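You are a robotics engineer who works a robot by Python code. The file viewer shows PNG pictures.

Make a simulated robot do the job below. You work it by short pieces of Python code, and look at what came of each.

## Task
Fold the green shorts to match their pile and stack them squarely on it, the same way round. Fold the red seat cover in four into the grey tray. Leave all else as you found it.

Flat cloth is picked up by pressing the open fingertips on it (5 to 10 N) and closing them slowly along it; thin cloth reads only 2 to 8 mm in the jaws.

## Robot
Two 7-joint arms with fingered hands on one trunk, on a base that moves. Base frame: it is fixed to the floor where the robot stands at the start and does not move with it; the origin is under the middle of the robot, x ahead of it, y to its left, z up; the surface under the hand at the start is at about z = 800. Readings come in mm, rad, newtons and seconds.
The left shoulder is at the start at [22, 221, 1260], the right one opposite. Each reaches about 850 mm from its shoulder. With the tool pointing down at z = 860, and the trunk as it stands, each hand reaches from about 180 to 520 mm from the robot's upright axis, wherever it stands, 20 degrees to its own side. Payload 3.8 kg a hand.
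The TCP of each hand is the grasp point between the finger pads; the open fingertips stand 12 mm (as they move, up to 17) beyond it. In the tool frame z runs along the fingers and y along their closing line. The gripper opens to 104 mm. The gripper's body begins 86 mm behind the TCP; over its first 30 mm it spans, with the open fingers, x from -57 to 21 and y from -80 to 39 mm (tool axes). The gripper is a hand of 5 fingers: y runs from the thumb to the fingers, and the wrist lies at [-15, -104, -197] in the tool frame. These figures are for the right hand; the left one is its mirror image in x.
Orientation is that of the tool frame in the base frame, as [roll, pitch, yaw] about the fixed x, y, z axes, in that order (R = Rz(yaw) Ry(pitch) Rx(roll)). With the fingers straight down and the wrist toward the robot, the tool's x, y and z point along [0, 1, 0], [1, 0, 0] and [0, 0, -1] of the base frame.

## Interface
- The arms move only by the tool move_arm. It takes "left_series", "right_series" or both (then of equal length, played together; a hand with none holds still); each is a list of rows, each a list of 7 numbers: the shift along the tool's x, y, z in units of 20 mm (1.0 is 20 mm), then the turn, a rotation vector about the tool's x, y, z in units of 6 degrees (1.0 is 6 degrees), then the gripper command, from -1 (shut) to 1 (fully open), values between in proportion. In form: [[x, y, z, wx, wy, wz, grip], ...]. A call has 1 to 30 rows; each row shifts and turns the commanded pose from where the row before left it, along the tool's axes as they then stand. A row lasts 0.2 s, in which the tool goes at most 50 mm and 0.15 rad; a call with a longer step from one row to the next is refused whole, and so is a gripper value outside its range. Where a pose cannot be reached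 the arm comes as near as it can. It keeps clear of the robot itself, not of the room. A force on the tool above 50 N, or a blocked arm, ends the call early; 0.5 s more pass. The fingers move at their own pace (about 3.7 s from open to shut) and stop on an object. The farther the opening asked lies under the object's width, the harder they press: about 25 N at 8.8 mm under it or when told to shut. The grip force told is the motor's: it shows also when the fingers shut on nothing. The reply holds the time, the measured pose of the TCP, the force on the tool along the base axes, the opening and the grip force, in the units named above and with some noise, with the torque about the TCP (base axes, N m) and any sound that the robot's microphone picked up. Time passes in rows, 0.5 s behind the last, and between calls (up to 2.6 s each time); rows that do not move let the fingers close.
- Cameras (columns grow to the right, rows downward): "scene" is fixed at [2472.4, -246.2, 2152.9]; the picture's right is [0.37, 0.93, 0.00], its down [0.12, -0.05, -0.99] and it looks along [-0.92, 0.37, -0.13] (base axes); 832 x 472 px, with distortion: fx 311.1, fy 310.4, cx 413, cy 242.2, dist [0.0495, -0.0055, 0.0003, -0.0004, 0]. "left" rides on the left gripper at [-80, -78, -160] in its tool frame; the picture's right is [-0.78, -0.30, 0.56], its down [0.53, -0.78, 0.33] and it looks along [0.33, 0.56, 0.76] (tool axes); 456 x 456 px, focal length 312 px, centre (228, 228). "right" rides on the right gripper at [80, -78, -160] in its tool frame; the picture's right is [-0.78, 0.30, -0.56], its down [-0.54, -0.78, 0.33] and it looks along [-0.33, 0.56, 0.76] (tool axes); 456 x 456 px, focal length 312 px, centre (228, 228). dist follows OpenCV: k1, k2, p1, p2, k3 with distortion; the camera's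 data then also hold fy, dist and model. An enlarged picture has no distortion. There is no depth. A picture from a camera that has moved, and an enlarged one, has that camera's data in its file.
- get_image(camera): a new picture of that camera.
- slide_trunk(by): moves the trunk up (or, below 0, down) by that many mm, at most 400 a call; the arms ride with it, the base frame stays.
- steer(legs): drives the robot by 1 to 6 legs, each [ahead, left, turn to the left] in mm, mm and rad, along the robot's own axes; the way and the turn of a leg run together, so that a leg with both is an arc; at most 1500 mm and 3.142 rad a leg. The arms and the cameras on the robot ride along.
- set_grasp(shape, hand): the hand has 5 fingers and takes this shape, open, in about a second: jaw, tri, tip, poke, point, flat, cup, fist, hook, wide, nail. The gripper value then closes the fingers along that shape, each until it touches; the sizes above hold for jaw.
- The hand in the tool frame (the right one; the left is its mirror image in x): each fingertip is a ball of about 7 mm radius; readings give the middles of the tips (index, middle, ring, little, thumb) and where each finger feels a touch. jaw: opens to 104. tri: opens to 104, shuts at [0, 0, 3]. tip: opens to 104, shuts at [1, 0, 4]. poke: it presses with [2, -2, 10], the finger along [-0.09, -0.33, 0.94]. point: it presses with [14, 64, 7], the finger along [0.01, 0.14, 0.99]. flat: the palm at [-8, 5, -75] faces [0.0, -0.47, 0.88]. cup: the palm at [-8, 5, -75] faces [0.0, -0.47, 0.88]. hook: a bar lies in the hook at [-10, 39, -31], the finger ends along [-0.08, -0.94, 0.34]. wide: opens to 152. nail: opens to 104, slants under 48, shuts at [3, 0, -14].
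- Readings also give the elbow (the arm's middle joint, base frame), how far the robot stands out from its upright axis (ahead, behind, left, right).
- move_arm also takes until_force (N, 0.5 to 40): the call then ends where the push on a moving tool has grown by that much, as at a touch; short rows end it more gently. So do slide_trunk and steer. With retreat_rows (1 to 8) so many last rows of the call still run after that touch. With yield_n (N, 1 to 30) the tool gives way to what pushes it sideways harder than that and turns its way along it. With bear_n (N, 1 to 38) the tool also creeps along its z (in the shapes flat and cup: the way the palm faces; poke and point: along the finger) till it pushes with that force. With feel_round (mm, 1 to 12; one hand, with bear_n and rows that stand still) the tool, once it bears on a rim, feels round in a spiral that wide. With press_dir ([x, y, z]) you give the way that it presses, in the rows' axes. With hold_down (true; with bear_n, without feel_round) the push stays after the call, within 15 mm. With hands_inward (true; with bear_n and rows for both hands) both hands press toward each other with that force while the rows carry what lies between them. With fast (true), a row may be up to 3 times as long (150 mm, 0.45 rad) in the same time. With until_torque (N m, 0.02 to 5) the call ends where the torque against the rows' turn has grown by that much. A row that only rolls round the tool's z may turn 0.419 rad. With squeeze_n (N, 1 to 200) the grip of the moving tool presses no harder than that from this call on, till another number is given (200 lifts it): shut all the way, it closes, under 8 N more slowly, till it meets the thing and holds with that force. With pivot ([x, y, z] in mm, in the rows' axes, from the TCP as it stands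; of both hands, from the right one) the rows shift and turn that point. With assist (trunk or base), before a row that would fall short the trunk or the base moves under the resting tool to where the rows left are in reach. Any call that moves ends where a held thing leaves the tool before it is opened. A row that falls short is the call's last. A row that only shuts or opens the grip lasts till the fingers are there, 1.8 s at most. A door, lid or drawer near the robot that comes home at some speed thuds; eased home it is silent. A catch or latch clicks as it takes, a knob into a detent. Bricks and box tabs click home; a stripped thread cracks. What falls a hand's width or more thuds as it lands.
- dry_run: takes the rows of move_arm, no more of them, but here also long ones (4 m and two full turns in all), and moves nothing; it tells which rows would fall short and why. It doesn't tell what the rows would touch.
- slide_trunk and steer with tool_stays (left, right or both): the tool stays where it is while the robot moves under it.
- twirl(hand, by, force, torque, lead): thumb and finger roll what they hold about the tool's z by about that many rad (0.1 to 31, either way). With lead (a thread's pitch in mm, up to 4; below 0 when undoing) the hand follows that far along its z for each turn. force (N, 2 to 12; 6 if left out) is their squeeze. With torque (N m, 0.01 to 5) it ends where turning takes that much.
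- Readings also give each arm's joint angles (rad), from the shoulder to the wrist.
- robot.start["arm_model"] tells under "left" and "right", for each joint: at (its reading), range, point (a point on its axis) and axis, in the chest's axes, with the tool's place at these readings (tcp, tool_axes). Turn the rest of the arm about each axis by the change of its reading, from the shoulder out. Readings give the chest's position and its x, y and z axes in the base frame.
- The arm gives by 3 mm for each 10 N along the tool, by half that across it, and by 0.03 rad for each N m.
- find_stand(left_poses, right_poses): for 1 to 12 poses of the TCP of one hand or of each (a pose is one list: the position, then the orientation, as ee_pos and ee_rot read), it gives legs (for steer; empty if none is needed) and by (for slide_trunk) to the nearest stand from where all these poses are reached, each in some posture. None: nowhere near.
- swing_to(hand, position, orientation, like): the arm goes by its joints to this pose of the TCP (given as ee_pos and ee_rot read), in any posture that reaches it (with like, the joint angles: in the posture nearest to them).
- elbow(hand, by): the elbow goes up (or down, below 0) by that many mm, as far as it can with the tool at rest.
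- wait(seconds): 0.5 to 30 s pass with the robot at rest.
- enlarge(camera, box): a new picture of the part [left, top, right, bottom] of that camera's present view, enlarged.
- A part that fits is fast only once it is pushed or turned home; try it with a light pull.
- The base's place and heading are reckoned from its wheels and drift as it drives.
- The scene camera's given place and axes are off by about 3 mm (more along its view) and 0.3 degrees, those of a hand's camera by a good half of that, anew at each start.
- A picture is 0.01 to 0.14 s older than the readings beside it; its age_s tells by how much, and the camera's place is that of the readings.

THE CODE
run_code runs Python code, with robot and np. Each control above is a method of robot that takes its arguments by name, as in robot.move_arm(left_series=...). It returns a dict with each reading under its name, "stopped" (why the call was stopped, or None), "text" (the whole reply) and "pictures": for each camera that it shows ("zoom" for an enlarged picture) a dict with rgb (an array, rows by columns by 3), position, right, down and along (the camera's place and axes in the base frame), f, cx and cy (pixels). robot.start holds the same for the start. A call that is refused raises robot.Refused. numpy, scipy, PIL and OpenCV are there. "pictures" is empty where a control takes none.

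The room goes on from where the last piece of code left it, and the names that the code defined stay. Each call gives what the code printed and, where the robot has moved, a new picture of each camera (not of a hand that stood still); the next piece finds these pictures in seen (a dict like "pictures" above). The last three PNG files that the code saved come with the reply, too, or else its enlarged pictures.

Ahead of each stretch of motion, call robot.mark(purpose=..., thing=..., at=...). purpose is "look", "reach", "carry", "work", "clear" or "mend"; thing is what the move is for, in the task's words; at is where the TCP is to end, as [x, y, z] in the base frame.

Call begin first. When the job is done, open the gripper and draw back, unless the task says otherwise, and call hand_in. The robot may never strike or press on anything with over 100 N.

Request:
begin()

```text
The code runs in /workdir/runs/start0.
clock: 0.0
left_ee_pos: [493.0, -75.8, 1033.2]
left_ee_rot: [3.142, -0.009, 1.571]
left_force: [0.0, 0.0, 0.0]
left_torque: [0.0, 0.0, 0.0]
left_opening: 103.6
left_gripper_force: 0.0
left_shape: jaw
left_fingertips: [[-5.8, 58.0, 2.8], [11.1, 58.6, 4.0], [27.7, 60.7, -0.1], [43.0, 57.6, -19.5], [0.4, -58.9, 2.3]]
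left_joint angles: [1.182, 0.162, -1.208, 1.655, 0.517, -1.684, 1.213]
left_elbow: [291.9, 241.0, 1147.1]
right_ee_pos: [276.0, -407.4, 1019.9]
right_ee_rot: [-3.131, 0.0, 1.572]
right_force: [0.0, 0.0, 0.0]
right_torque: [0.0, 0.0, 0.0]
right_opening: 103.6
right_gripper_force: 0.1
right_shape: jaw
right_fingertips: [[5.9, 57.7, 3.3], [-11.2, 58.6, 4.4], [-28.9, 58.9, -0.6], [-42.3, 56.5, -19.3], [-0.7, -58.9, 2.3]]
right_joint angles: [0.384, 2.505, -1.031, 2.496, 0.77, -0.063, 1.227]
right_elbow: [-37.0, -415.0, 1472.1]
trunk travel left (down, up): [-332.0, 124.0]
robot x, y, heading: [0.8, 1.5, -0.004]
stands out: [570.0, 320.0, 300.0, 480.0]
chest position: [-17.4, -0.1, 1260.8]
chest axes: [[0.9991, 0.0, -0.0425], [0.0, 1.0, 0.0001], [0.0425, -0.0001, 0.9991]]
at 0 s; pictures: scene, right, left
```

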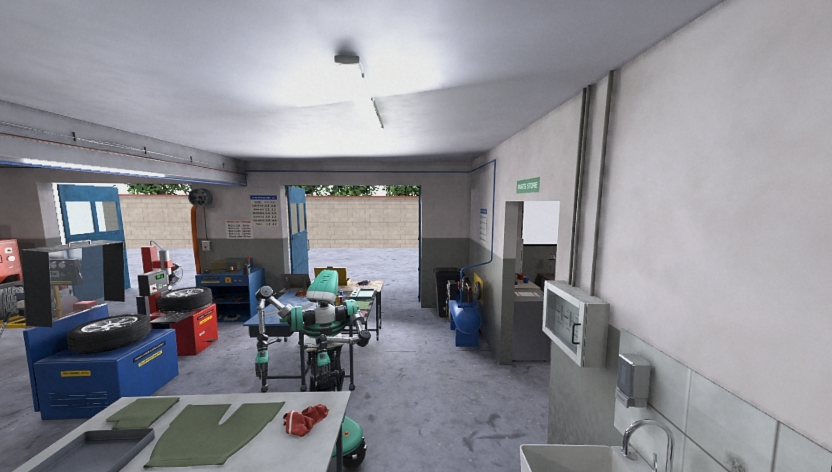

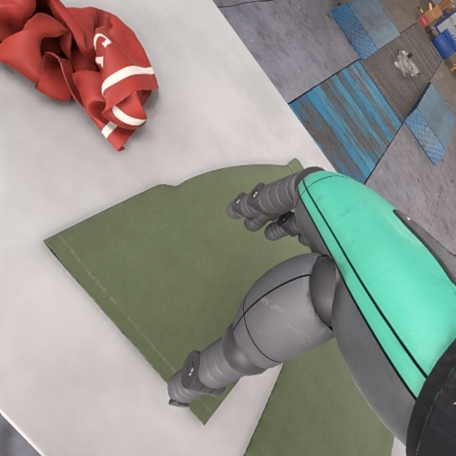

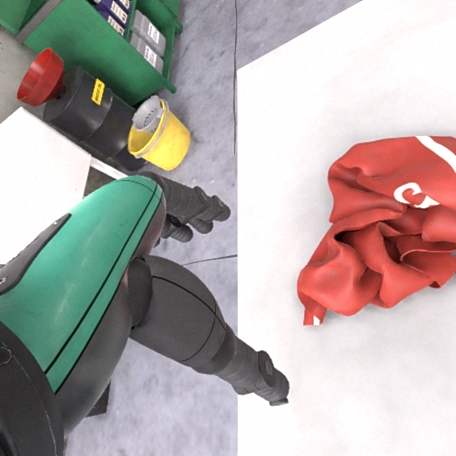

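```python
import numpy as np, cv2
from PIL import Image
print(robot.start.keys())
for k,v in robot.start['pictures'].items():
    print(k,{a:b for a,b in v.items() if a!='rgb'})
z=robot.enlarge(camera='scene',box=[0,360,380,472])
print(z['text'])
for k,v in z['pictures'].items():
    print(k,v['rgb'].shape,{a:b for a,b in v.items() if a!='rgb'})
print(robot.start['arm_model'])
```

```text
dict_keys(['stopped', 'text', 'clock', 'left_ee_pos', 'left_ee_rot', 'left_force', 'left_torque', 'left_opening', 'left_gripper_force', 'left_shape', 'left_fingertips', 'left_joint angles', 'left_elbow', 'right_ee_pos', 'right_ee_rot', 'right_force', 'right_torque', 'right_opening', 'right_gripper_force', 'right_shape', 'right_fingertips', 'right_joint angles', 'right_elbow', 'trunk travel left (down, up)', 'robot x, y, heading', 'stands out', 'chest position', 'chest axes', 'pictures', 'arm_model'])
scene {'position': array([2472.4, -246.2, 2152.9]), 'right': array([0.3742, 0.9274, 0.    ]), 'down': array([ 0.121 , -0.0488, -0.9915]), 'along': array([-0.9194,  0.371 , -0.1305]), 'f': 311.1, 'cx': 413.0, 'cy': 242.2, 'fy': 310.4, 'dist': array([ 0.0495, -0.0055,  0.0003, -0.0004,  0.    ]), 'model': 'radial', 'age_s': 0.031}
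right {'position': array([ 200.1, -326.6, 1180.3]), 'right': array([ 0.304 , -0.7748,  0.5543]), 'down': array([-0.7788, -0.5373, -0.3237]), 'along': array([ 0.5487, -0.3332, -0.7668]), 'f': 312.1, 'cx': 228.0, 'cy': 228.0, 'age_s': 0.033}
left {'position': array([ 416.2, -157.4, 1192.7]), 'right': array([-0.2956, -0.7717, -0.5631]), 'down': array([-0.7776,  0.5367, -0.3274]), 'along': array([ 0.5548,  0.3411, -0.7588]), 'f': 312.1, 'cx': 228.0, 'cy': 228.0, 'age_s': 0.048}
2.35 times; it has an f, cx and cy of its own
zoom (474, 832, 3) {'position': array([2472.4, -246.2, 2152.9]), 'right': array([0.3742, 0.9274, 0.    ]), 'down': array([ 0.121 , -0.0488, -0.9915]), 'along': array([-0.9194,  0.371 , -0.1305]), 'f': 730.7, 'cx': 907.3, 'cy': -83.5, 'age_s': 0.031}
{'left': {'at': [1.18124, 0.16301, -1.20829, 1.65475, 0.51697, -1.68477, 1.21283], 'range': [[-1.15192, 2.96706], [-0.40143, 2.56563], [-2.56563, 2.56563], [0.03491, 2.51327], [-2.86234, 2.86234], [-2.00713, 2.00713], [-3.00197, 3.00197]], 'point': [[39.8, 152.2, 0.2], [39.8, 221.2, 0.2], [119.8, 235.4, -32.6], [314.5, 241.3, -101.2], [362.8, 145.9, -80.0], [406.9, -62.2, -12.8], [441.8, -61.8, -55.3]], 'axis': [[0.0, -1.0, 0.0001], [0.3797, 0.0001, 0.9251], [-0.9129, -0.1622, 0.3747], [-0.3018, -0.35, -0.8868], [-0.1974, 0.933, -0.301], [-0.7233, -0.3459, -0.5976], [-0.6349, -0.0071, 0.7725]], 'slides': [False, False, False, False, False, False, False], 'tcp': [519.5, -75.5, -205.6], 'tool_axes': [[-0.0008, 1.0, 0.0085], [0.9991, 0.0004, 0.0421], [0.0421, 0.0085, -0.9991]]}, 'right': {'at': [0.38432, 2.50525, -1.03149, 2.49582, 0.76934, -0.06248, 1.22662], 'range': [[-1.15192, 2.96706], [-0.40143, 2.56563], [-2.56563, 2.56563], [0.03491, 2.51327], [-2.86234, 2.86234], [-2.00713, 2.00713], [-3.00197, 3.00197]],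 'point': [[39.8, -151.9, 0.3], [39.8, -221.0, 0.3], [13.4, -273.0, 65.6], [-28.5, -414.9, 209.7], [49.3, -435.6, 136.2], [192.6, -422.3, -34.2], [227.1, -422.3, -77.0]], 'axis': [[0.0, -1.0, 0.0001], [-0.927, 0.0, -0.3751], [-0.3017, -0.5942, 0.7456], [0.681, 0.413, 0.6047], [0.6424, 0.0593, -0.764], [0.7337, -0.3356, 0.5909], [0.6274, 0.0005, -0.7787]], 'slides': [False, False, False, False, False, False, False], 'tcp': [303.3, -407.3, -228.0], 'tool_axes': [[-0.0019, 1.0, -0.0009], [0.9995, 0.0019, 0.0324], [0.0324, -0.0009, -0.9995]]}}
at 0 s; pictures: 002_zoom.png
```

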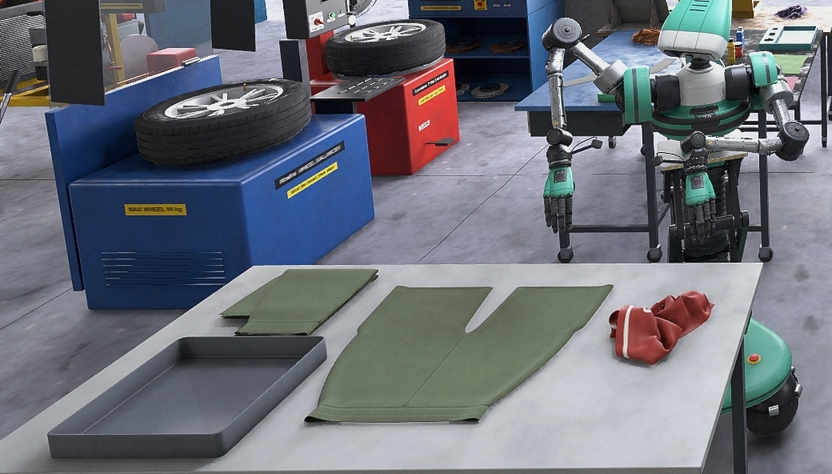

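```python
def proj(cam,P):
    P=np.asarray(P,float); d=P-cam['position']
    x=d@cam['right']; y=d@cam['down']; zz=d@cam['along']
    x=x/zz;y=y/zz
    if cam.get('dist') is not None:
        k1,k2,p1,p2,k3=cam['dist']; r2=x*x+y*y
        rad=1+k1*r2+k2*r2*r2+k3*r2**3
        x,y=x*rad+2*p1*x*y+p2*(r2+2*x*x), y*rad+p1*(r2+2*y*y)+2*p2*x*y
    return np.stack([cam['f']*x+cam['cx'],cam.get('fy',cam['f'])*y+cam['cy']],-1),zz
def ray(cam,u,v):
    x=(u-cam['cx'])/cam['f'];y=(v-cam['cy'])/cam.get('fy',cam['f'])
    if cam.get('dist') is not None:
        K=np.array([[cam['f'],0,cam['cx']],[0,cam['fy'],cam['cy']],[0,0,1]])
        x,y=cv2.undistortPoints(np.array([[[u,v]]],float),K,np.array(cam['dist']))[0,0]
    d=cam['along']+x*cam['right']+y*cam['down']
    return d/np.linalg.norm(d)
def hit(cam,u,v,z=800):
    d=ray(cam,u,v); t=(z-cam['position'][2])/d[2]
    return cam['position']+t*d
def topview(cams,x0,x1,y0,y1,z=800,s=1.0,grid=100,name=None):
    # picture: up = +x, left = +y
    H=int((x1-x0)*s);W=int((y1-y0)*s)
    X=x1-(np.arange(H)+.5)/s; Y=y1-(np.arange(W)+.5)/s
    P=np.stack(np.broadcast_arrays(X[:,None],Y[None,:],np.full((H,W),float(z))),-1)
    out=np.zeros((H,W,3),np.uint8)
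    if isinstance(cams,dict): cams=[cams]
    for c in cams:
        uv,zz=proj(c,P); h,w=c['rgb'].shape[:2]
        m=(zz>0)&(uv[...,0]>=0.5)&(uv[...,0]<w-1)&(uv[...,1]>=0.5)&(uv[...,1]<h-1)
        im=cv2.remap(np.ascontiguousarray(c['rgb']).astype(np.uint8),(uv[...,0]-.5).astype(np.float32),(uv[...,1]-.5).astype(np.float32),cv2.INTER_CUBIC)
        out[m]=im[m]
    if grid:
        ov=out.copy()
        for x in range(int(np.ceil(x0/grid))*grid,int(x1)+1,grid):
            r=int((x1-x)*s); cv2.line(ov,(0,r),(W,r),(0,0,255),1)
        for y in range(int(np.ceil(y0/grid))*grid,int(y1)+1,grid):
            r=int((y1-y)*s); cv2.line(ov,(r,0),(r,H),(0,0,255),1)
        out=cv2.addWeighted(ov,.3,out,.7,0)
        for x in range(int(np.ceil(x0/grid))*grid,int(x1)+1,grid):
            cv2.putText(out,str(x),(2,int((x1-x)*s)-2),0,.4,(255,255,0),1)
        for y in range(int(np.ceil(y0/grid))*grid,int(y1)+1,grid):
            cv2.putText(out,str(y),(int((y1-y)*s)+2,12),0,.4,(255,255,0),1)
    if name: Image.fromarray(out).save(name)
    return out
def zoom(box,cam='scene'):
    return robot.enlarge(camera=cam,box=box)['pictures']['zoom']
def scan(boxes=None):
    boxes=boxes or [[0,385,140,472],[110,385,250,472],[230,385,370,472]]
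    return [zoom(b) for b in boxes]
Z=scan()
for c in Z: print(c['rgb'].shape,c['f'])
topview(Z,100,1100,-1300,200,s=0.9,name='top.png')
Image.fromarray(Z[1]['rgb']).save('a.png');Image.fromarray(Z[2]['rgb']).save('b.png')
```

```text
(474, 832, 3) 1728.3
(474, 832, 3) 1718.6
(474, 832, 3) 1733.2
at 0 s; pictures: top.png, a.png, b.png
```

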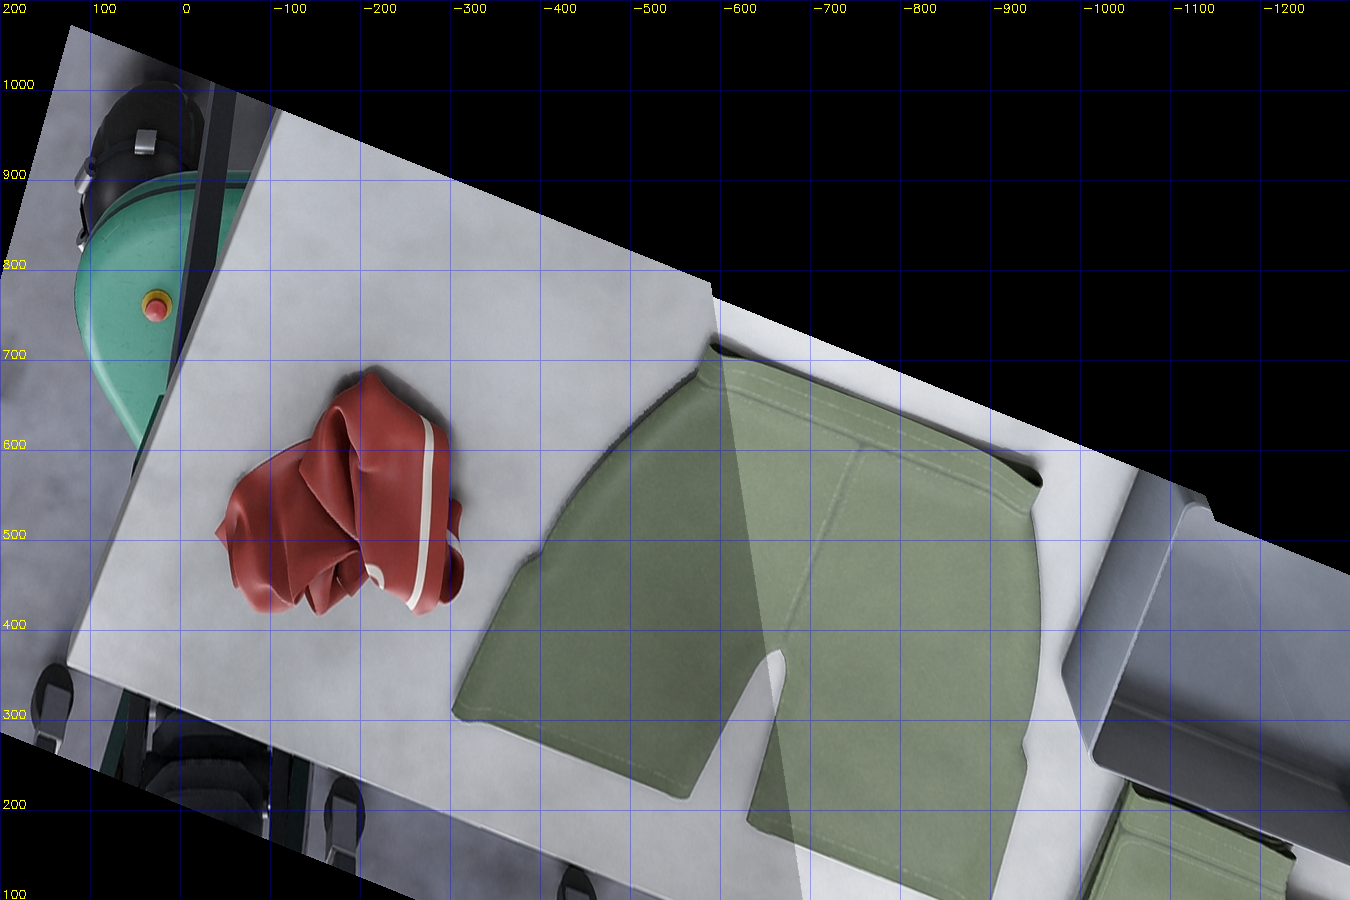

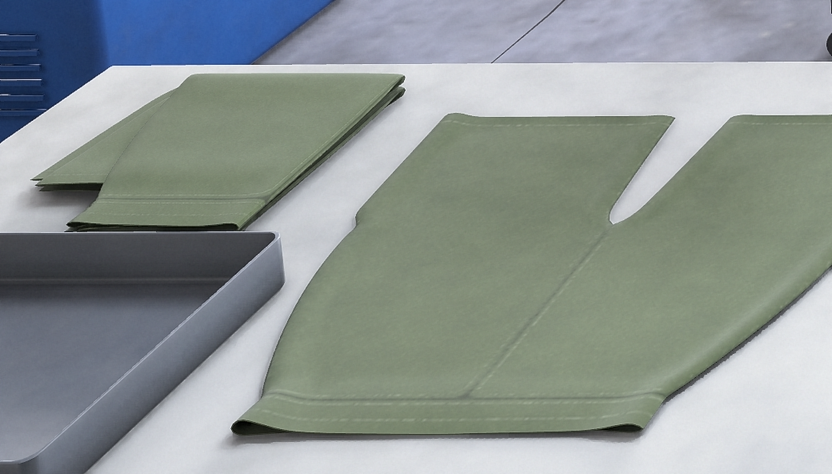

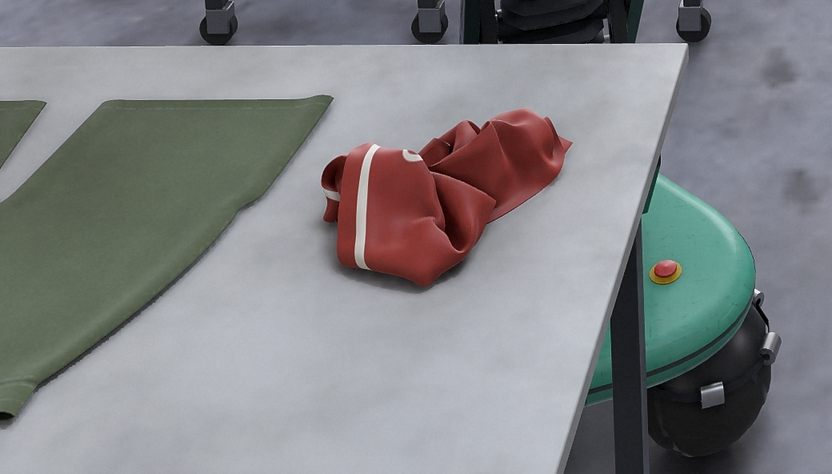

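```python
TH=-np.arctan2(0.3742,0.9274)
RT=np.array([[np.cos(TH),-np.sin(TH),0],[np.sin(TH),np.cos(TH),0],[0,0,1]])  # table->base
def T2B(p): return np.asarray(p,float)@RT.T
def B2T(p): return np.asarray(p,float)@RT
def camT(c):
    c=dict(c)
    for k in ['position','right','down','along']: c[k]=B2T(c[k])
    return c
def tv(cams,x0,x1,y0,y1,**k):
    if isinstance(cams,dict): cams=[cams]
    return topview([camT(c) for c in cams],x0,x1,y0,y1,**k)
def hitT(c,u,v,z=800): return B2T(hit(c,u,v,z))
tv([Z[0],Z[2],Z[1]],200,1050,-1450,350,s=0.85,name='top.png')
S0=robot.start['pictures']
a=tv(S0['right'],200,1050,-850,350,s=0.85);b=tv(S0['left'],200,1050,-450,450,s=0.85)
Image.fromarray(a).save('a.png');Image.fromarray(b).save('b.png')
print(np.degrees(TH))
```

```text
-21.973762297365596
at 0 s; pictures: top.png, a.png, b.png
```

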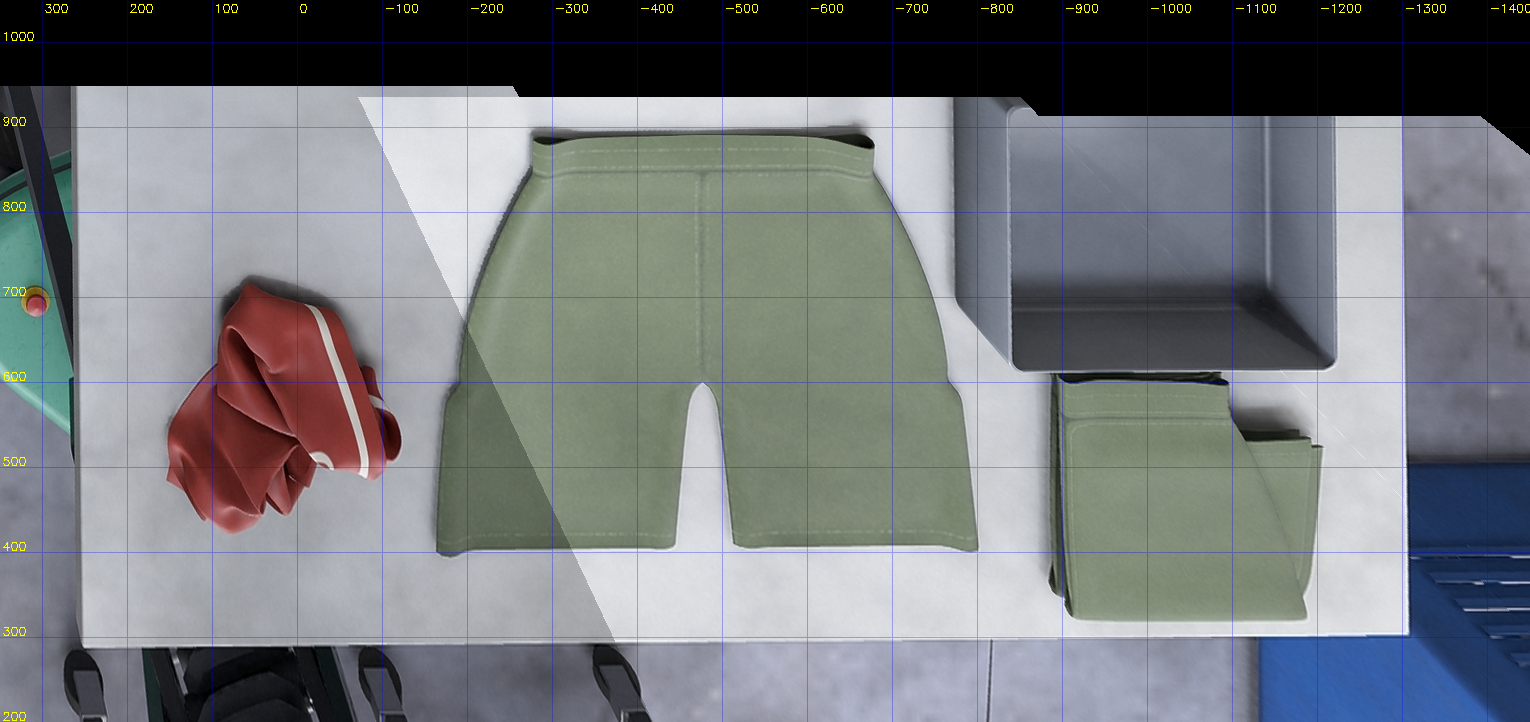

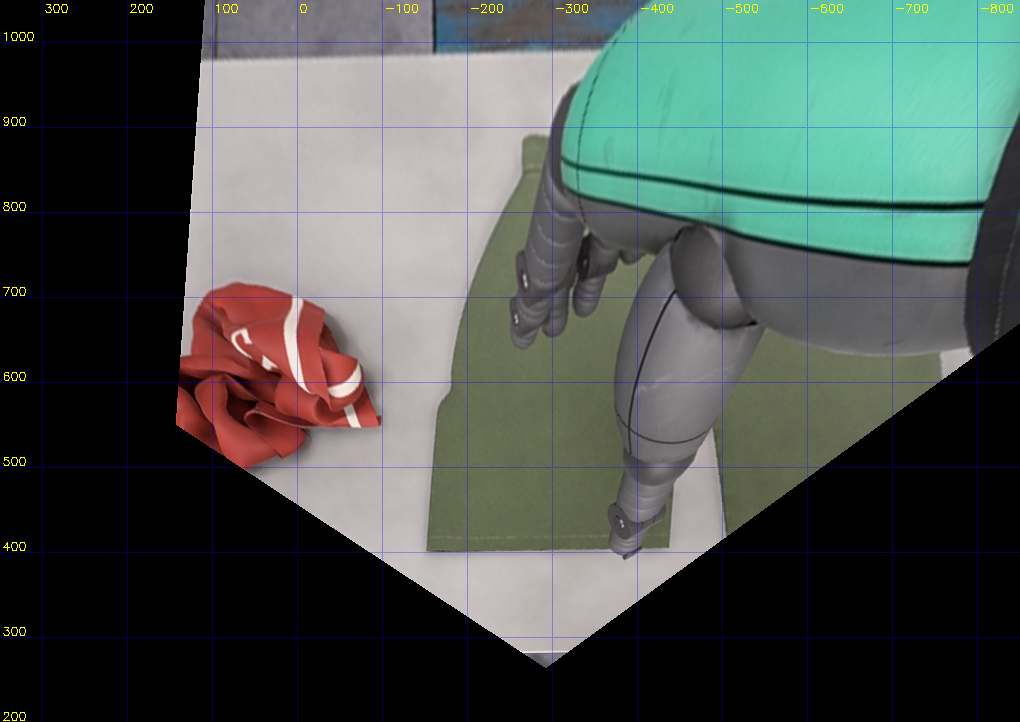

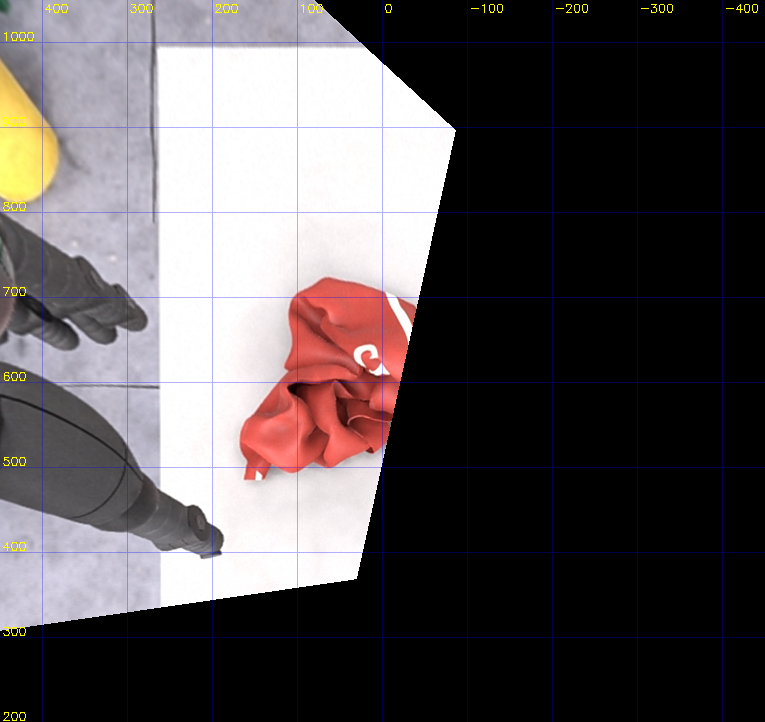

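```python
zp=zoom([100,390,190,435]); zt=zoom([20,415,170,472]); zr=zoom([270,395,345,445])
Image.fromarray(cv2.resize(zp['rgb'],None,fx=1.8,fy=1.8,interpolation=cv2.INTER_CUBIC)).save('a.png')
Image.fromarray(zt['rgb']).save('b.png')
tv(zp,280,680,-1260,-820,s=2.5,z=820,grid=50,name='top.png')
print(zp['f'],zt['f'],zr['f'])
```

```text
3103.3 1908.2 3009.7
at 0 s; pictures: a.png, b.png, top.png
```

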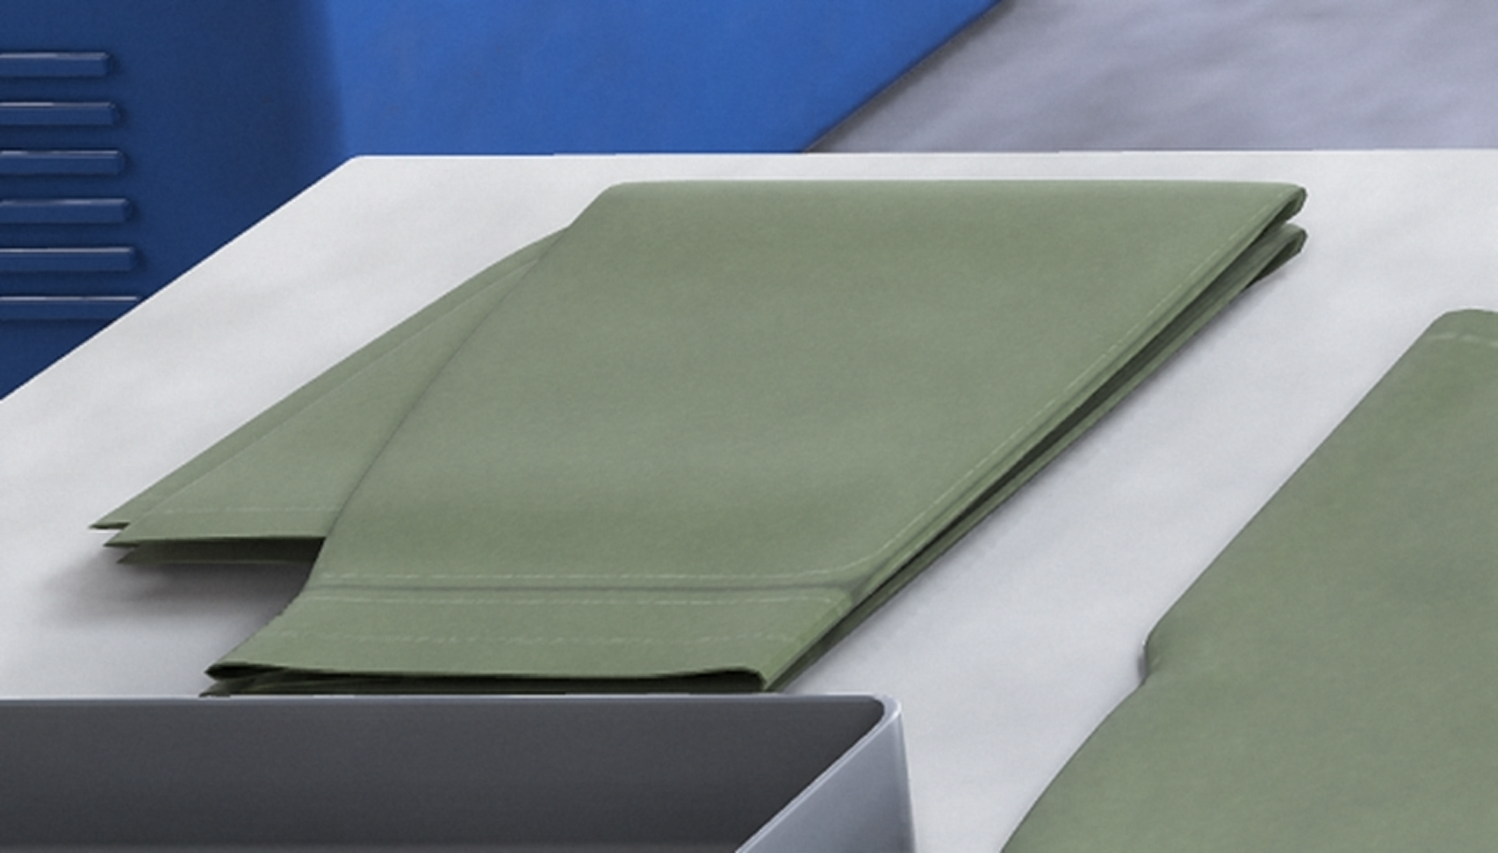

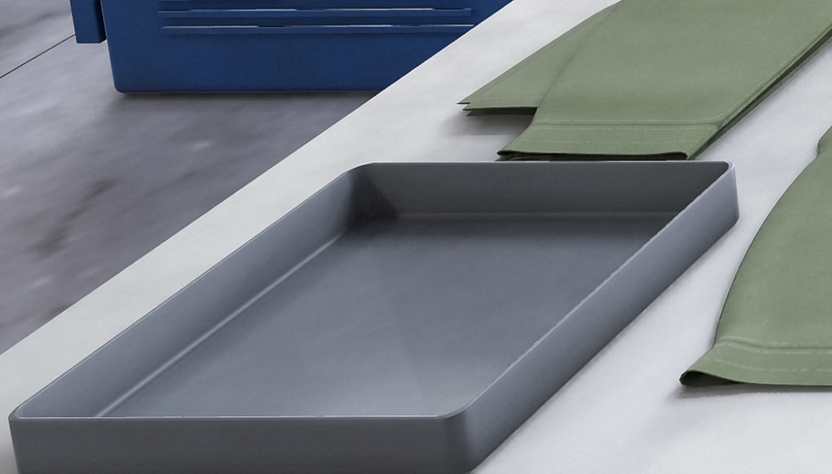

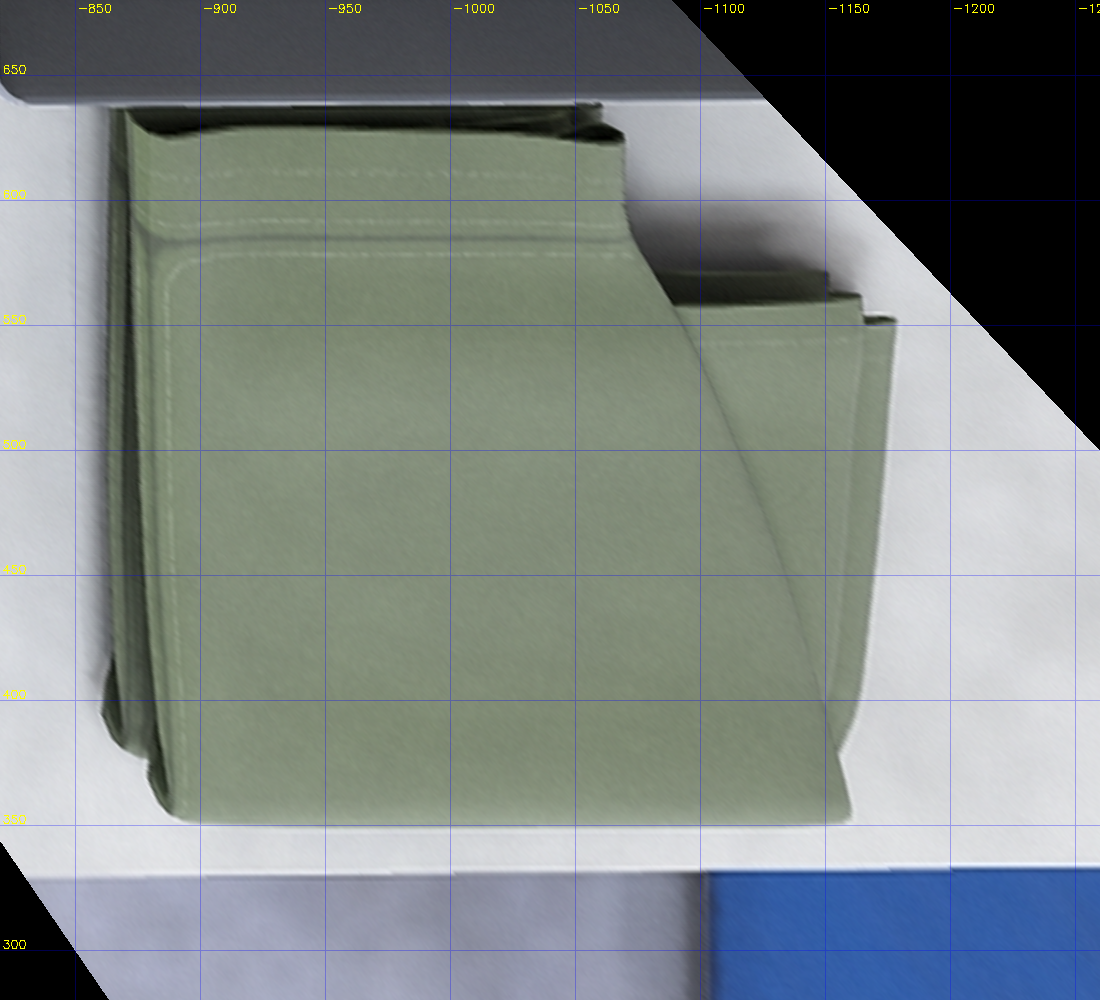

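```python
from scipy.spatial.transform import Rotation as Rot
R0=np.array([[0,1,0],[1,0,0],[0,0,-1.]])  # columns: tool x,y,z
def Rz(a): return Rot.from_euler('z',a,degrees=True).as_matrix()
def Ry(a): return Rot.from_euler('y',a,degrees=True).as_matrix()
def Rx(a): return Rot.from_euler('x',a,degrees=True).as_matrix()
def RTool(yaw=0,tilt=0,roll=0):  # in table frame; tilt>0: fingers point forward (tool y side)
    return Rz(yaw)@Ry(-tilt)@Rx(roll)@R0
def poseB(pT,RTl):
    return list(T2B(pT))+list(Rot.from_matrix(RT@RTl).as_euler('xyz'))
def fs(L=None,R=None):
    k={}
    if L: k['left_poses']=[poseB(*p) for p in L]
    if R: k['right_poses']=[poseB(*p) for p in R]
    try:
        r=robot.find_stand(**k)
    except robot.Refused as e:
        return str(e)
    return r
for x in [600,700,800,870]:
    r=fs(L=[([x,-300,810],RTool(0))]); print(x,r)
r=fs(L=[([860,-300,810],RTool(-45)),([860,-650,810],RTool(-45))],R=[([430,-190,810],RTool(0)),([430,-770,810],RTool(0))]);print(r)
r=fs(R=[([860,-300,810],RTool(0)),([860,-650,810],RTool(0))],L=[([430,-190,810],RTool(0)),([430,-770,810],RTool(0))]);print(r)
zz_=zoom([230,250,400,472]); Image.fromarray(zz_['rgb']).save('a.png')
zz2=zoom([300,400,400,472]); Image.fromarray(zz2['rgb']).save('b.png')
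```

```text
600 {'stopped': None, 'text': 'legs: [[75.0, -225.0, 0.0]]\nby: -200.0', 'legs': [[75.0, -225.0, 0.0]], 'by': -200.0, 'pictures': {}}
700 {'stopped': None, 'text': 'legs: [[75.0, -300.0, 0.0]]\nby: -200.0', 'legs': [[75.0, -300.0, 0.0]], 'by': -200.0, 'pictures': {}}
800 {'stopped': None, 'text': 'legs: [[150.0, -225.0, 0.0], [0.0, 0.0, -0.524]]\nby: -200.0', 'legs': [[150.0, -225.0, 0.0], [0.0, 0.0, -0.524]], 'by': -200.0, 'pictures': {}}
870 {'stopped': None, 'text': 'legs: [[75.0, -375.0, 0.0], [0.0, 0.0, -0.524]]\nby: -200.0', 'legs': [[75.0, -375.0, 0.0], [0.0, 0.0, -0.524]], 'by': -200.0, 'pictures': {}}
{'stopped': None, 'text': 'legs: None\nby: None', 'legs': None, 'by': None, 'pictures': {}}
{'stopped': None, 'text': 'legs: None\nby: None', 'legs': None, 'by': None, 'pictures': {}}
at 0 s; pictures: scene, a.png, b.png
```

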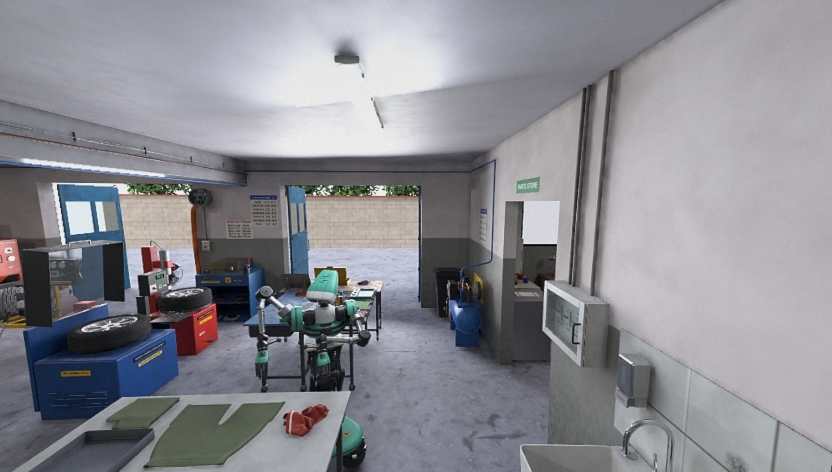

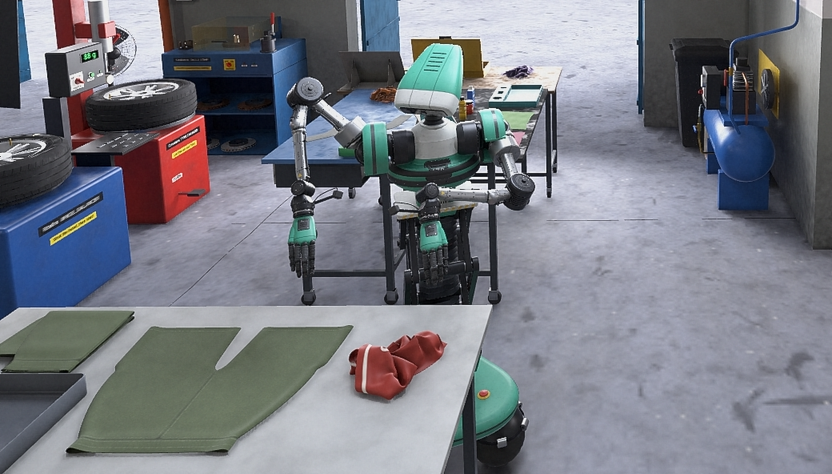

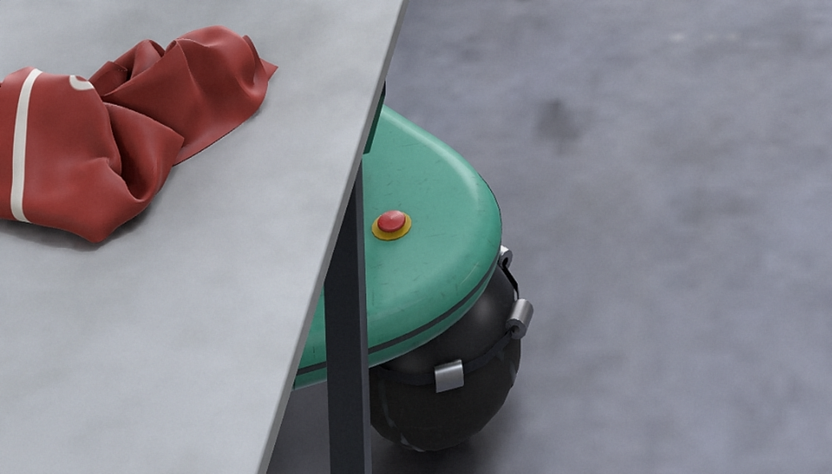

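```python
from scipy.optimize import least_squares
AM=robot.start['arm_model']
def rod(a,t):
    K=np.array([[0,-a[2],a[1]],[a[2],0,-a[0]],[-a[1],a[0],0]]);return np.eye(3)+np.sin(t)*K+(1-np.cos(t))*K@K
for h in AM:
    for k in ['at','range','point','axis','tcp','tool_axes']: AM[h][k]=np.array(AM[h][k],float)
    AM[h]['axis']/=np.linalg.norm(AM[h]['axis'],axis=1)[:,None]
def fk(h,q):
    m=AM[h];R=np.eye(3);t=np.zeros(3);pts=[];axs=[]
    for i in range(7):
        p=m['point'][i];pts.append(R@p+t);axs.append(R@m['axis'][i])
        Ri=rod(m['axis'][i],q[i]-m['at'][i]); t=t+R@(p-Ri@p); R=R@Ri
    return R@m['tcp']+t,R@m['tool_axes'].T,np.array(pts),np.array(axs)
st=robot.start
Cp=np.array(st['chest position']);Ca=np.array(st['chest axes']).T
for h in ['left','right']:
    p,R,pts,_=fk(h,st[h+'_joint angles']); print(Cp+Ca@p,st[h+'_ee_pos'],(Ca@R).round(2)); print((pts@Ca.T+Cp).round())
def ik(h,p,R,q0,it=60,marg=0.08):
    # p,R in chest frame
    m=AM[h];lo=m['range'][:,0]+marg;hi=m['range'][:,1]-marg;q=np.clip(np.array(q0,float),lo,hi)
    for _ in range(it):
        pp,RR,pts,axs=fk(h,q)
        e=np.r_[(p-pp)/300,Rot.from_matrix(R@RR.T).as_rotvec()]
        if np.linalg.norm(e)<2e-3: break
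        J=np.r_[np.cross(axs,pp-pts).T/300,axs.T]
        w=np.ones(7)
        for _2 in range(2):
            Jw=J*w;dq=w*(Jw.T@np.linalg.solve(Jw@Jw.T+2e-3*np.eye(6),e))
            bad=((q<=lo)&(dq<0))|((q>=hi)&(dq>0))
            if not bad.any():break
            w[bad]=0
        dq*=min(1,0.4/np.abs(dq).max()); q=np.clip(q+dq,lo,hi)
    return q,np.linalg.norm(e),pts
tests={
 'L far yaw-90':dict(L=[([865,-290,810],RTool(-90)),([865,-650,810],RTool(-90))]),
 'L far yaw-60':dict(L=[([865,-290,810],RTool(-60)),([865,-650,810],RTool(-60))]),
 'L far yaw-90 roll':dict(L=[([865,-290,810],RTool(-90,0,25)),([865,-650,810],RTool(-90,0,25))]),
 'start both':dict(L=[([865,-290,810],RTool(-70))],R=[([430,-180,810],RTool(90))]),
 'start both2':dict(L=[([865,-290,810],RTool(-70))],R=[([430,-180,810],RTool(-70))]),
 'start both3':dict(R=[([865,-290,810],RTool(70))],L=[([430,-180,810],RTool(-90))]),
 'end both':dict(L=[([865,-650,810],RTool(-70))],R=[([430,-760,810],RTool(90))]),
 'end both3':dict(R=[([865,-650,810],RTool(70))],L=[([430,-760,810],RTool(-90))]),
}
print(RTool(-90,0,25)[:,2])
for k,v in tests.items():
    r=fs(**v); 
    print(k,r['legs'],r['by'], B2T(r['legs'][0][:2]+[0]).round() if r['legs'] else None)
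```

```text
[ 492.8233287   -76.32943757 1033.95971374] [493.0, -75.8, 1033.2] [[ 0.    1.    0.  ]
 [ 1.   -0.    0.01]
 [ 0.01  0.   -1.  ]]
[[  22.  152. 1259.]
 [  22.  221. 1259.]
 [ 101.  235. 1223.]
 [ 293.  241. 1147.]
 [ 342.  145. 1166.]
 [ 388.  -63. 1231.]
 [ 421.  -62. 1187.]]
[ 275.95489903 -407.215441   1020.00701678] [276.0, -407.4, 1019.9] [[-0.    1.   -0.01]
 [ 1.    0.   -0.  ]
 [-0.   -0.01 -1.  ]]
[[ 2.200e+01 -1.520e+02  1.259e+03]
 [ 2.200e+01 -2.210e+02  1.259e+03]
 [-1.000e+00 -2.730e+02  1.326e+03]
 [-3.700e+01 -4.150e+02  1.471e+03]
 [ 3.800e+01 -4.360e+02  1.395e+03]
 [ 1.740e+02 -4.220e+02  1.218e+03]
 [ 2.060e+02 -4.220e+02  1.174e+03]]
[ 4.22618262e-01  9.38401050e-17 -9.06307787e-01]
L far yaw-90 [[975.0, -1050.0, 0.0]] 0.0 [1297. -609.    0.]
L far yaw-60 [[0.0, -375.0, 0.0], [0.0, 0.0, -1.571]] -200.0 [ 140. -348.    0.]
L far yaw-90 roll [[0.0, -600.0, 0.0], [0.0, 0.0, -0.524]] -200.0 [ 225. -556.    0.]
start both [[75.0, -375.0, 0.0], [0.0, 0.0, -0.524]] -200.0 [ 210. -320.    0.]
start both2 [[150.0, -75.0, 0.0], [0.0, 0.0, -1.047]] -200.0 [167. -13.   0.]
start both3 [[150.0, -150.0, 0.0]] -200.0 [195. -83.   0.]
end both [[-150.0, -900.0, 0.0], [0.0, 0.0, -0.524]] -200.0 [ 198. -891.    0.]
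end both3 [[-75.0, -675.0, 0.0]] -200.0 [ 183. -654.    0.]
at 0 s; pictures: scene
```

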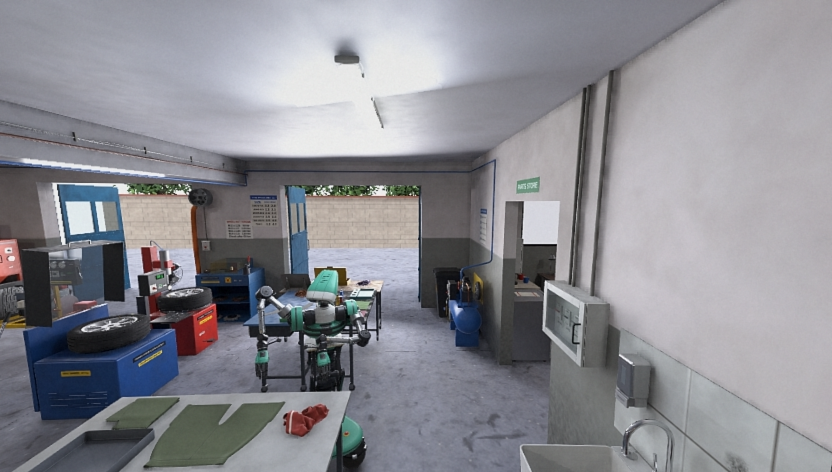

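```python
import time
def toChest(pT,RTl,stand,dz=-200,C=None):
    # stand=(x,y,heading deg) in T
    Rb=Rz(stand[2]); p=Rb.T@(np.array(pT,float)-[stand[0],stand[1],0]); R=Rb.T@RTl
    cp,ca=(Cp+[0,0,dz],Ca) if C is None else C
    return ca.T@(p-cp),ca.T@R
QL=np.array([0.9,0.8,-1.0,1.5,0.5,-1.0,0.5]);
print(fk('left',QL)[0],fk('right',QL)[0]);print(fk('left',QL)[1].round(2),fk('right',QL)[1].round(2))
rng=np.random.default_rng(0)
def sols(h,p,R,n=12):
    out=[]
    for i in range(n):
        q0=QL if i==0 else rng.uniform(AM[h]['range'][:,0],AM[h]['range'][:,1])*0.7+0.3*QL
        q,e,pts=ik(h,p,R,q0)
        if e<5e-3: out.append((q,pts))
    return out
def wristd(h,p,R):
    m=AM[h]; w=m['tool_axes']@(m['point'][5]-m['tcp']); return np.linalg.norm(p+R@w-m['point'][1])
print(AM['right']['tool_axes']@(AM['right']['point'][5]-AM['right']['tcp']))
for q4 in [0.035,0.3,0.6,1.0,2.0,2.5]:
    q=QL.copy();q[3]=q4;pts=fk('left',q)[2];print(q4,np.linalg.norm(pts[5]-pts[1]))
for hd in [0,22,35]:
  for by in [-250,-350,-450,-550,-650]:
    s=(190,by,hd)
    print(s,[int(wristd('right',*toChest([865,y,810],RTool(70,0,-15),s))) for y in [-280,-660]],[int(wristd('left',*toChest([430,y,810],RTool(-90),s))) for y in [-170,-780]])
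print(RTool(70,0,-15)[:,2])
```

```text
[ 649.54736403  282.72420629 -309.11973028] [ 649.49996461 -282.5148661  -308.92391942]
[[ 0.12  0.98  0.17]
 [ 0.95 -0.16  0.27]
 [ 0.29  0.13 -0.95]] [[-0.12  0.98  0.17]
 [ 0.95  0.16 -0.27]
 [-0.29  0.13 -0.95]]
[ -14.96409 -104.39403 -197.27628]
0.035 620.9610960784856
0.3 621.9233134147947
0.6 609.9060013454992
1.0 572.7454703438721
2.0 385.976426557123
2.5 253.96308928080202
(190, -250, 0) [594, 646] [241, 689]
(190, -350, 0) [620, 610] [246, 596]
(190, -450, 0) [660, 589] [288, 506]
(190, -550, 0) [711, 585] [355, 420]
(190, -650, 0) [773, 598] [434, 343]
(190, -250, 22) [510, 586] [322, 715]
(190, -350, 22) [535, 542] [329, 627]
(190, -450, 22) [577, 513] [364, 544]
(190, -550, 22) [632, 504] [420, 467]
(190, -650, 22) [696, 514] [490, 400]
(190, -250, 35) [466, 567] [367, 720]
(190, -350, 35) [487, 515] [378, 636]
(190, -450, 35) [527, 480] [413, 557]
(190, -550, 35) [582, 463] [468, 486]
(190, -650, 35) [647, 468] [535, 427]
[ 0.24321035 -0.08852133 -0.96592583]
at 0 s; pictures: none, as the robot has not moved
```

```python
for nm,uv in dict(blue1=(42,420),blue2=(116,418),blue3=(178,375),bench1=(264,392),bench2=(303,392),bench3=(352,391)).items():
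    print(nm,hitT(S0['scene'],*uv,z=0).round())
def oracle(stand,L=None,R=None,cur=(0.8,1.5,-0.004)):
    k={}
    def cv(pT,RTl):
        Rb=Rz(stand[2]); p=Rb.T@(np.array(pT,float)-[stand[0],stand[1],0]); R_=Rb.T@RTl
        Rc=Rz(np.degrees(cur[2])); return list(Rc@p+[cur[0],cur[1],0])+list(Rot.from_matrix(Rc@R_).as_euler('xyz'))
    if L:k['left_poses']=[cv(*a) for a in L]
    if R:k['right_poses']=[cv(*a) for a in R]
    r=robot.find_stand(**k); return r['legs'],r['by']
for hd in [10,22]:
  for by in [-280,-350]:
    s=(185,by,hd)
    print(s,'R',oracle(s,R=[([868,-280,810],RTool(75,0,-15)),([868,-330,930],RTool(75,0,-15))]),'L',oracle(s,L=[([425,-170,810],RTool(-90)),([425,-320,990],RTool(-90))]))
  for by in [-600,-670]:
    s=(185,by,hd)
    print(s,'R',oracle(s,R=[([868,-660,810],RTool(75,0,-15)),([868,-620,930],RTool(75,0,-15))]),'L',oracle(s,L=[([425,-780,810],RTool(-90)),([425,-640,990],RTool(-90))]))
```

```text
blue1 [ -604. -2936.     0.]
blue2 [ -596. -2246.     0.]
blue3 [-1346. -2212.     0.]
bench1 [-958. -988.    0.]
bench2 [-945. -548.    0.]
bench3 [-953.    2.    0.]
(185, -280, 10) R ([[75.0, 0.0, 0.0]], -100.0) L ([], 0.0)
(185, -350, 10) R ([[75.0, 0.0, 0.0]], -200.0) L ([], 0.0)
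(185, -600, 10) R ([[75.0, 0.0, 0.0]], -100.0) L ([], 0.0)
(185, -670, 10) R ([[75.0, 0.0, 0.0]], -100.0) L ([], 0.0)
(185, -280, 22) R ([], -200.0) L ([], 0.0)
(185, -350, 22) R ([], -200.0) L ([], 0.0)
(185, -600, 22) R ([], -200.0) L ([], 0.0)
(185, -670, 22) R ([], -200.0) L ([], 0.0)
at 0 s; pictures: scene
```

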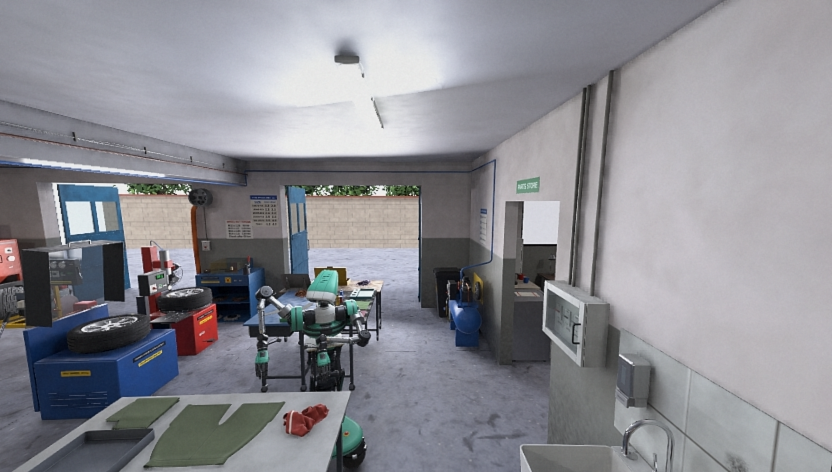

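```python
RR1=RTool(75,0,-15)
for bx in [160,185]:
  for by in [-300,-350]:
    s=(bx,by,22)
    print(s,oracle(s,R=[([868,-280,810],RR1),([868,-300,930],RR1)],L=[([425,-170,810],RTool(-90)),([425,-290,990],RTool(-90))]))
  for by in [-680,-730,-780]:
    s=(bx,by,22)
    print(s,oracle(s,R=[([868,-660,810],RR1),([868,-650,930],RR1)],L=[([425,-780,810],RTool(-90)),([425,-690,990],RTool(-90))]))
s=(185,-330,22)
for h,P,R in [('right',[868,-280,810],RR1),('left',[425,-170,810],RTool(-90))]:
    for q,pts in sols(h,*toChest(P,R,s),n=16): print(h,q.round(2),(pts[3]).round())
```

```text
(160, -300, 22) ([], -200.0)
(160, -350, 22) ([[75.0, 0.0, 0.0]], -100.0)
(160, -680, 22) ([], -200.0)
(160, -730, 22) ([[75.0, 0.0, 0.0]], -100.0)
(160, -780, 22) ([[75.0, 0.0, 0.0]], -100.0)
(185, -300, 22) ([[0.0, 0.0, 0.262]], -100.0)
(185, -350, 22) ([], -200.0)
(185, -680, 22) ([[0.0, 0.0, 0.262]], -100.0)
(185, -730, 22) ([[0.0, 0.0, 0.262]], -100.0)
(185, -780, 22) ([[75.0, 75.0, 0.0]], -100.0)
right [ 1.21  0.68 -1.05  1.22  1.31 -1.01 -0.6 ] [ 273. -384.  -73.]
right [ 1.98  0.57 -2.41  1.22 -0.72  0.47  2.3 ] [ 284. -362.   82.]
right [ 0.94 -0.23  0.48  1.22 -0.   -1.54 -1.29] [ 288. -168. -147.]
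right [ 1.17  0.66 -0.98  1.22 -1.88  1.04  2.53] [ 273. -380.  -82.]
right [ 0.86  0.18 -0.09  1.22 -2.57  1.43  2.21] [ 278. -271. -164.]
right [ 1.05  0.58 -0.75  1.22  1.11 -1.14 -0.66] [ 273. -364. -107.]
right [ 1.03  0.55 -0.69  1.22  1.07 -1.17 -0.68] [ 273. -358. -114.]
right [ 1.86  0.66 -2.17  1.22 -1.04  0.56  2.45] [ 281. -380.   54.]
right [ 1.03  0.56 -0.7   1.22 -2.07  1.17  2.47] [ 272. -359. -113.]
right [ 1.02  0.54 -0.67  1.22  1.05 -1.18 -0.68] [ 273. -356. -116.]
left [ 1.01  0.94 -1.11  2.24  1.72 -1.28 -0.79] [211. 441. -93.]
left [ 0.87  0.89 -0.97  2.24  1.66 -1.36 -0.78] [ 206.  433. -117.]
left [ 0.41  0.47 -0.46  2.24  1.35 -1.85 -0.81] [ 171.  341. -233.]
left [ 2.31  0.7  -2.47  2.24 -0.57  0.59  1.83] [229. 396. 140.]
left [-0.79  2.49  0.62  2.24 -0.47  0.57  1.74] [228. 386. 153.]
left [ 0.46  0.55 -0.52  2.24  1.41 -1.77 -0.8 ] [ 177.  362. -218.]
left [ 2.25  0.75 -2.41  2.24 -0.68  0.63  1.91] [230. 407. 125.]
left [-1.07  2.27  0.92  2.24 -0.91  0.74  2.08] [230. 429.  83.]
left [ 0.6   0.71 -0.68  2.24 -1.62  1.59  2.37] [ 191.  398. -179.]
left [-1.07  2.27  0.92  2.24 -0.91  0.74  2.08] [230. 429.  83.]
at 0 s; pictures: scene
```

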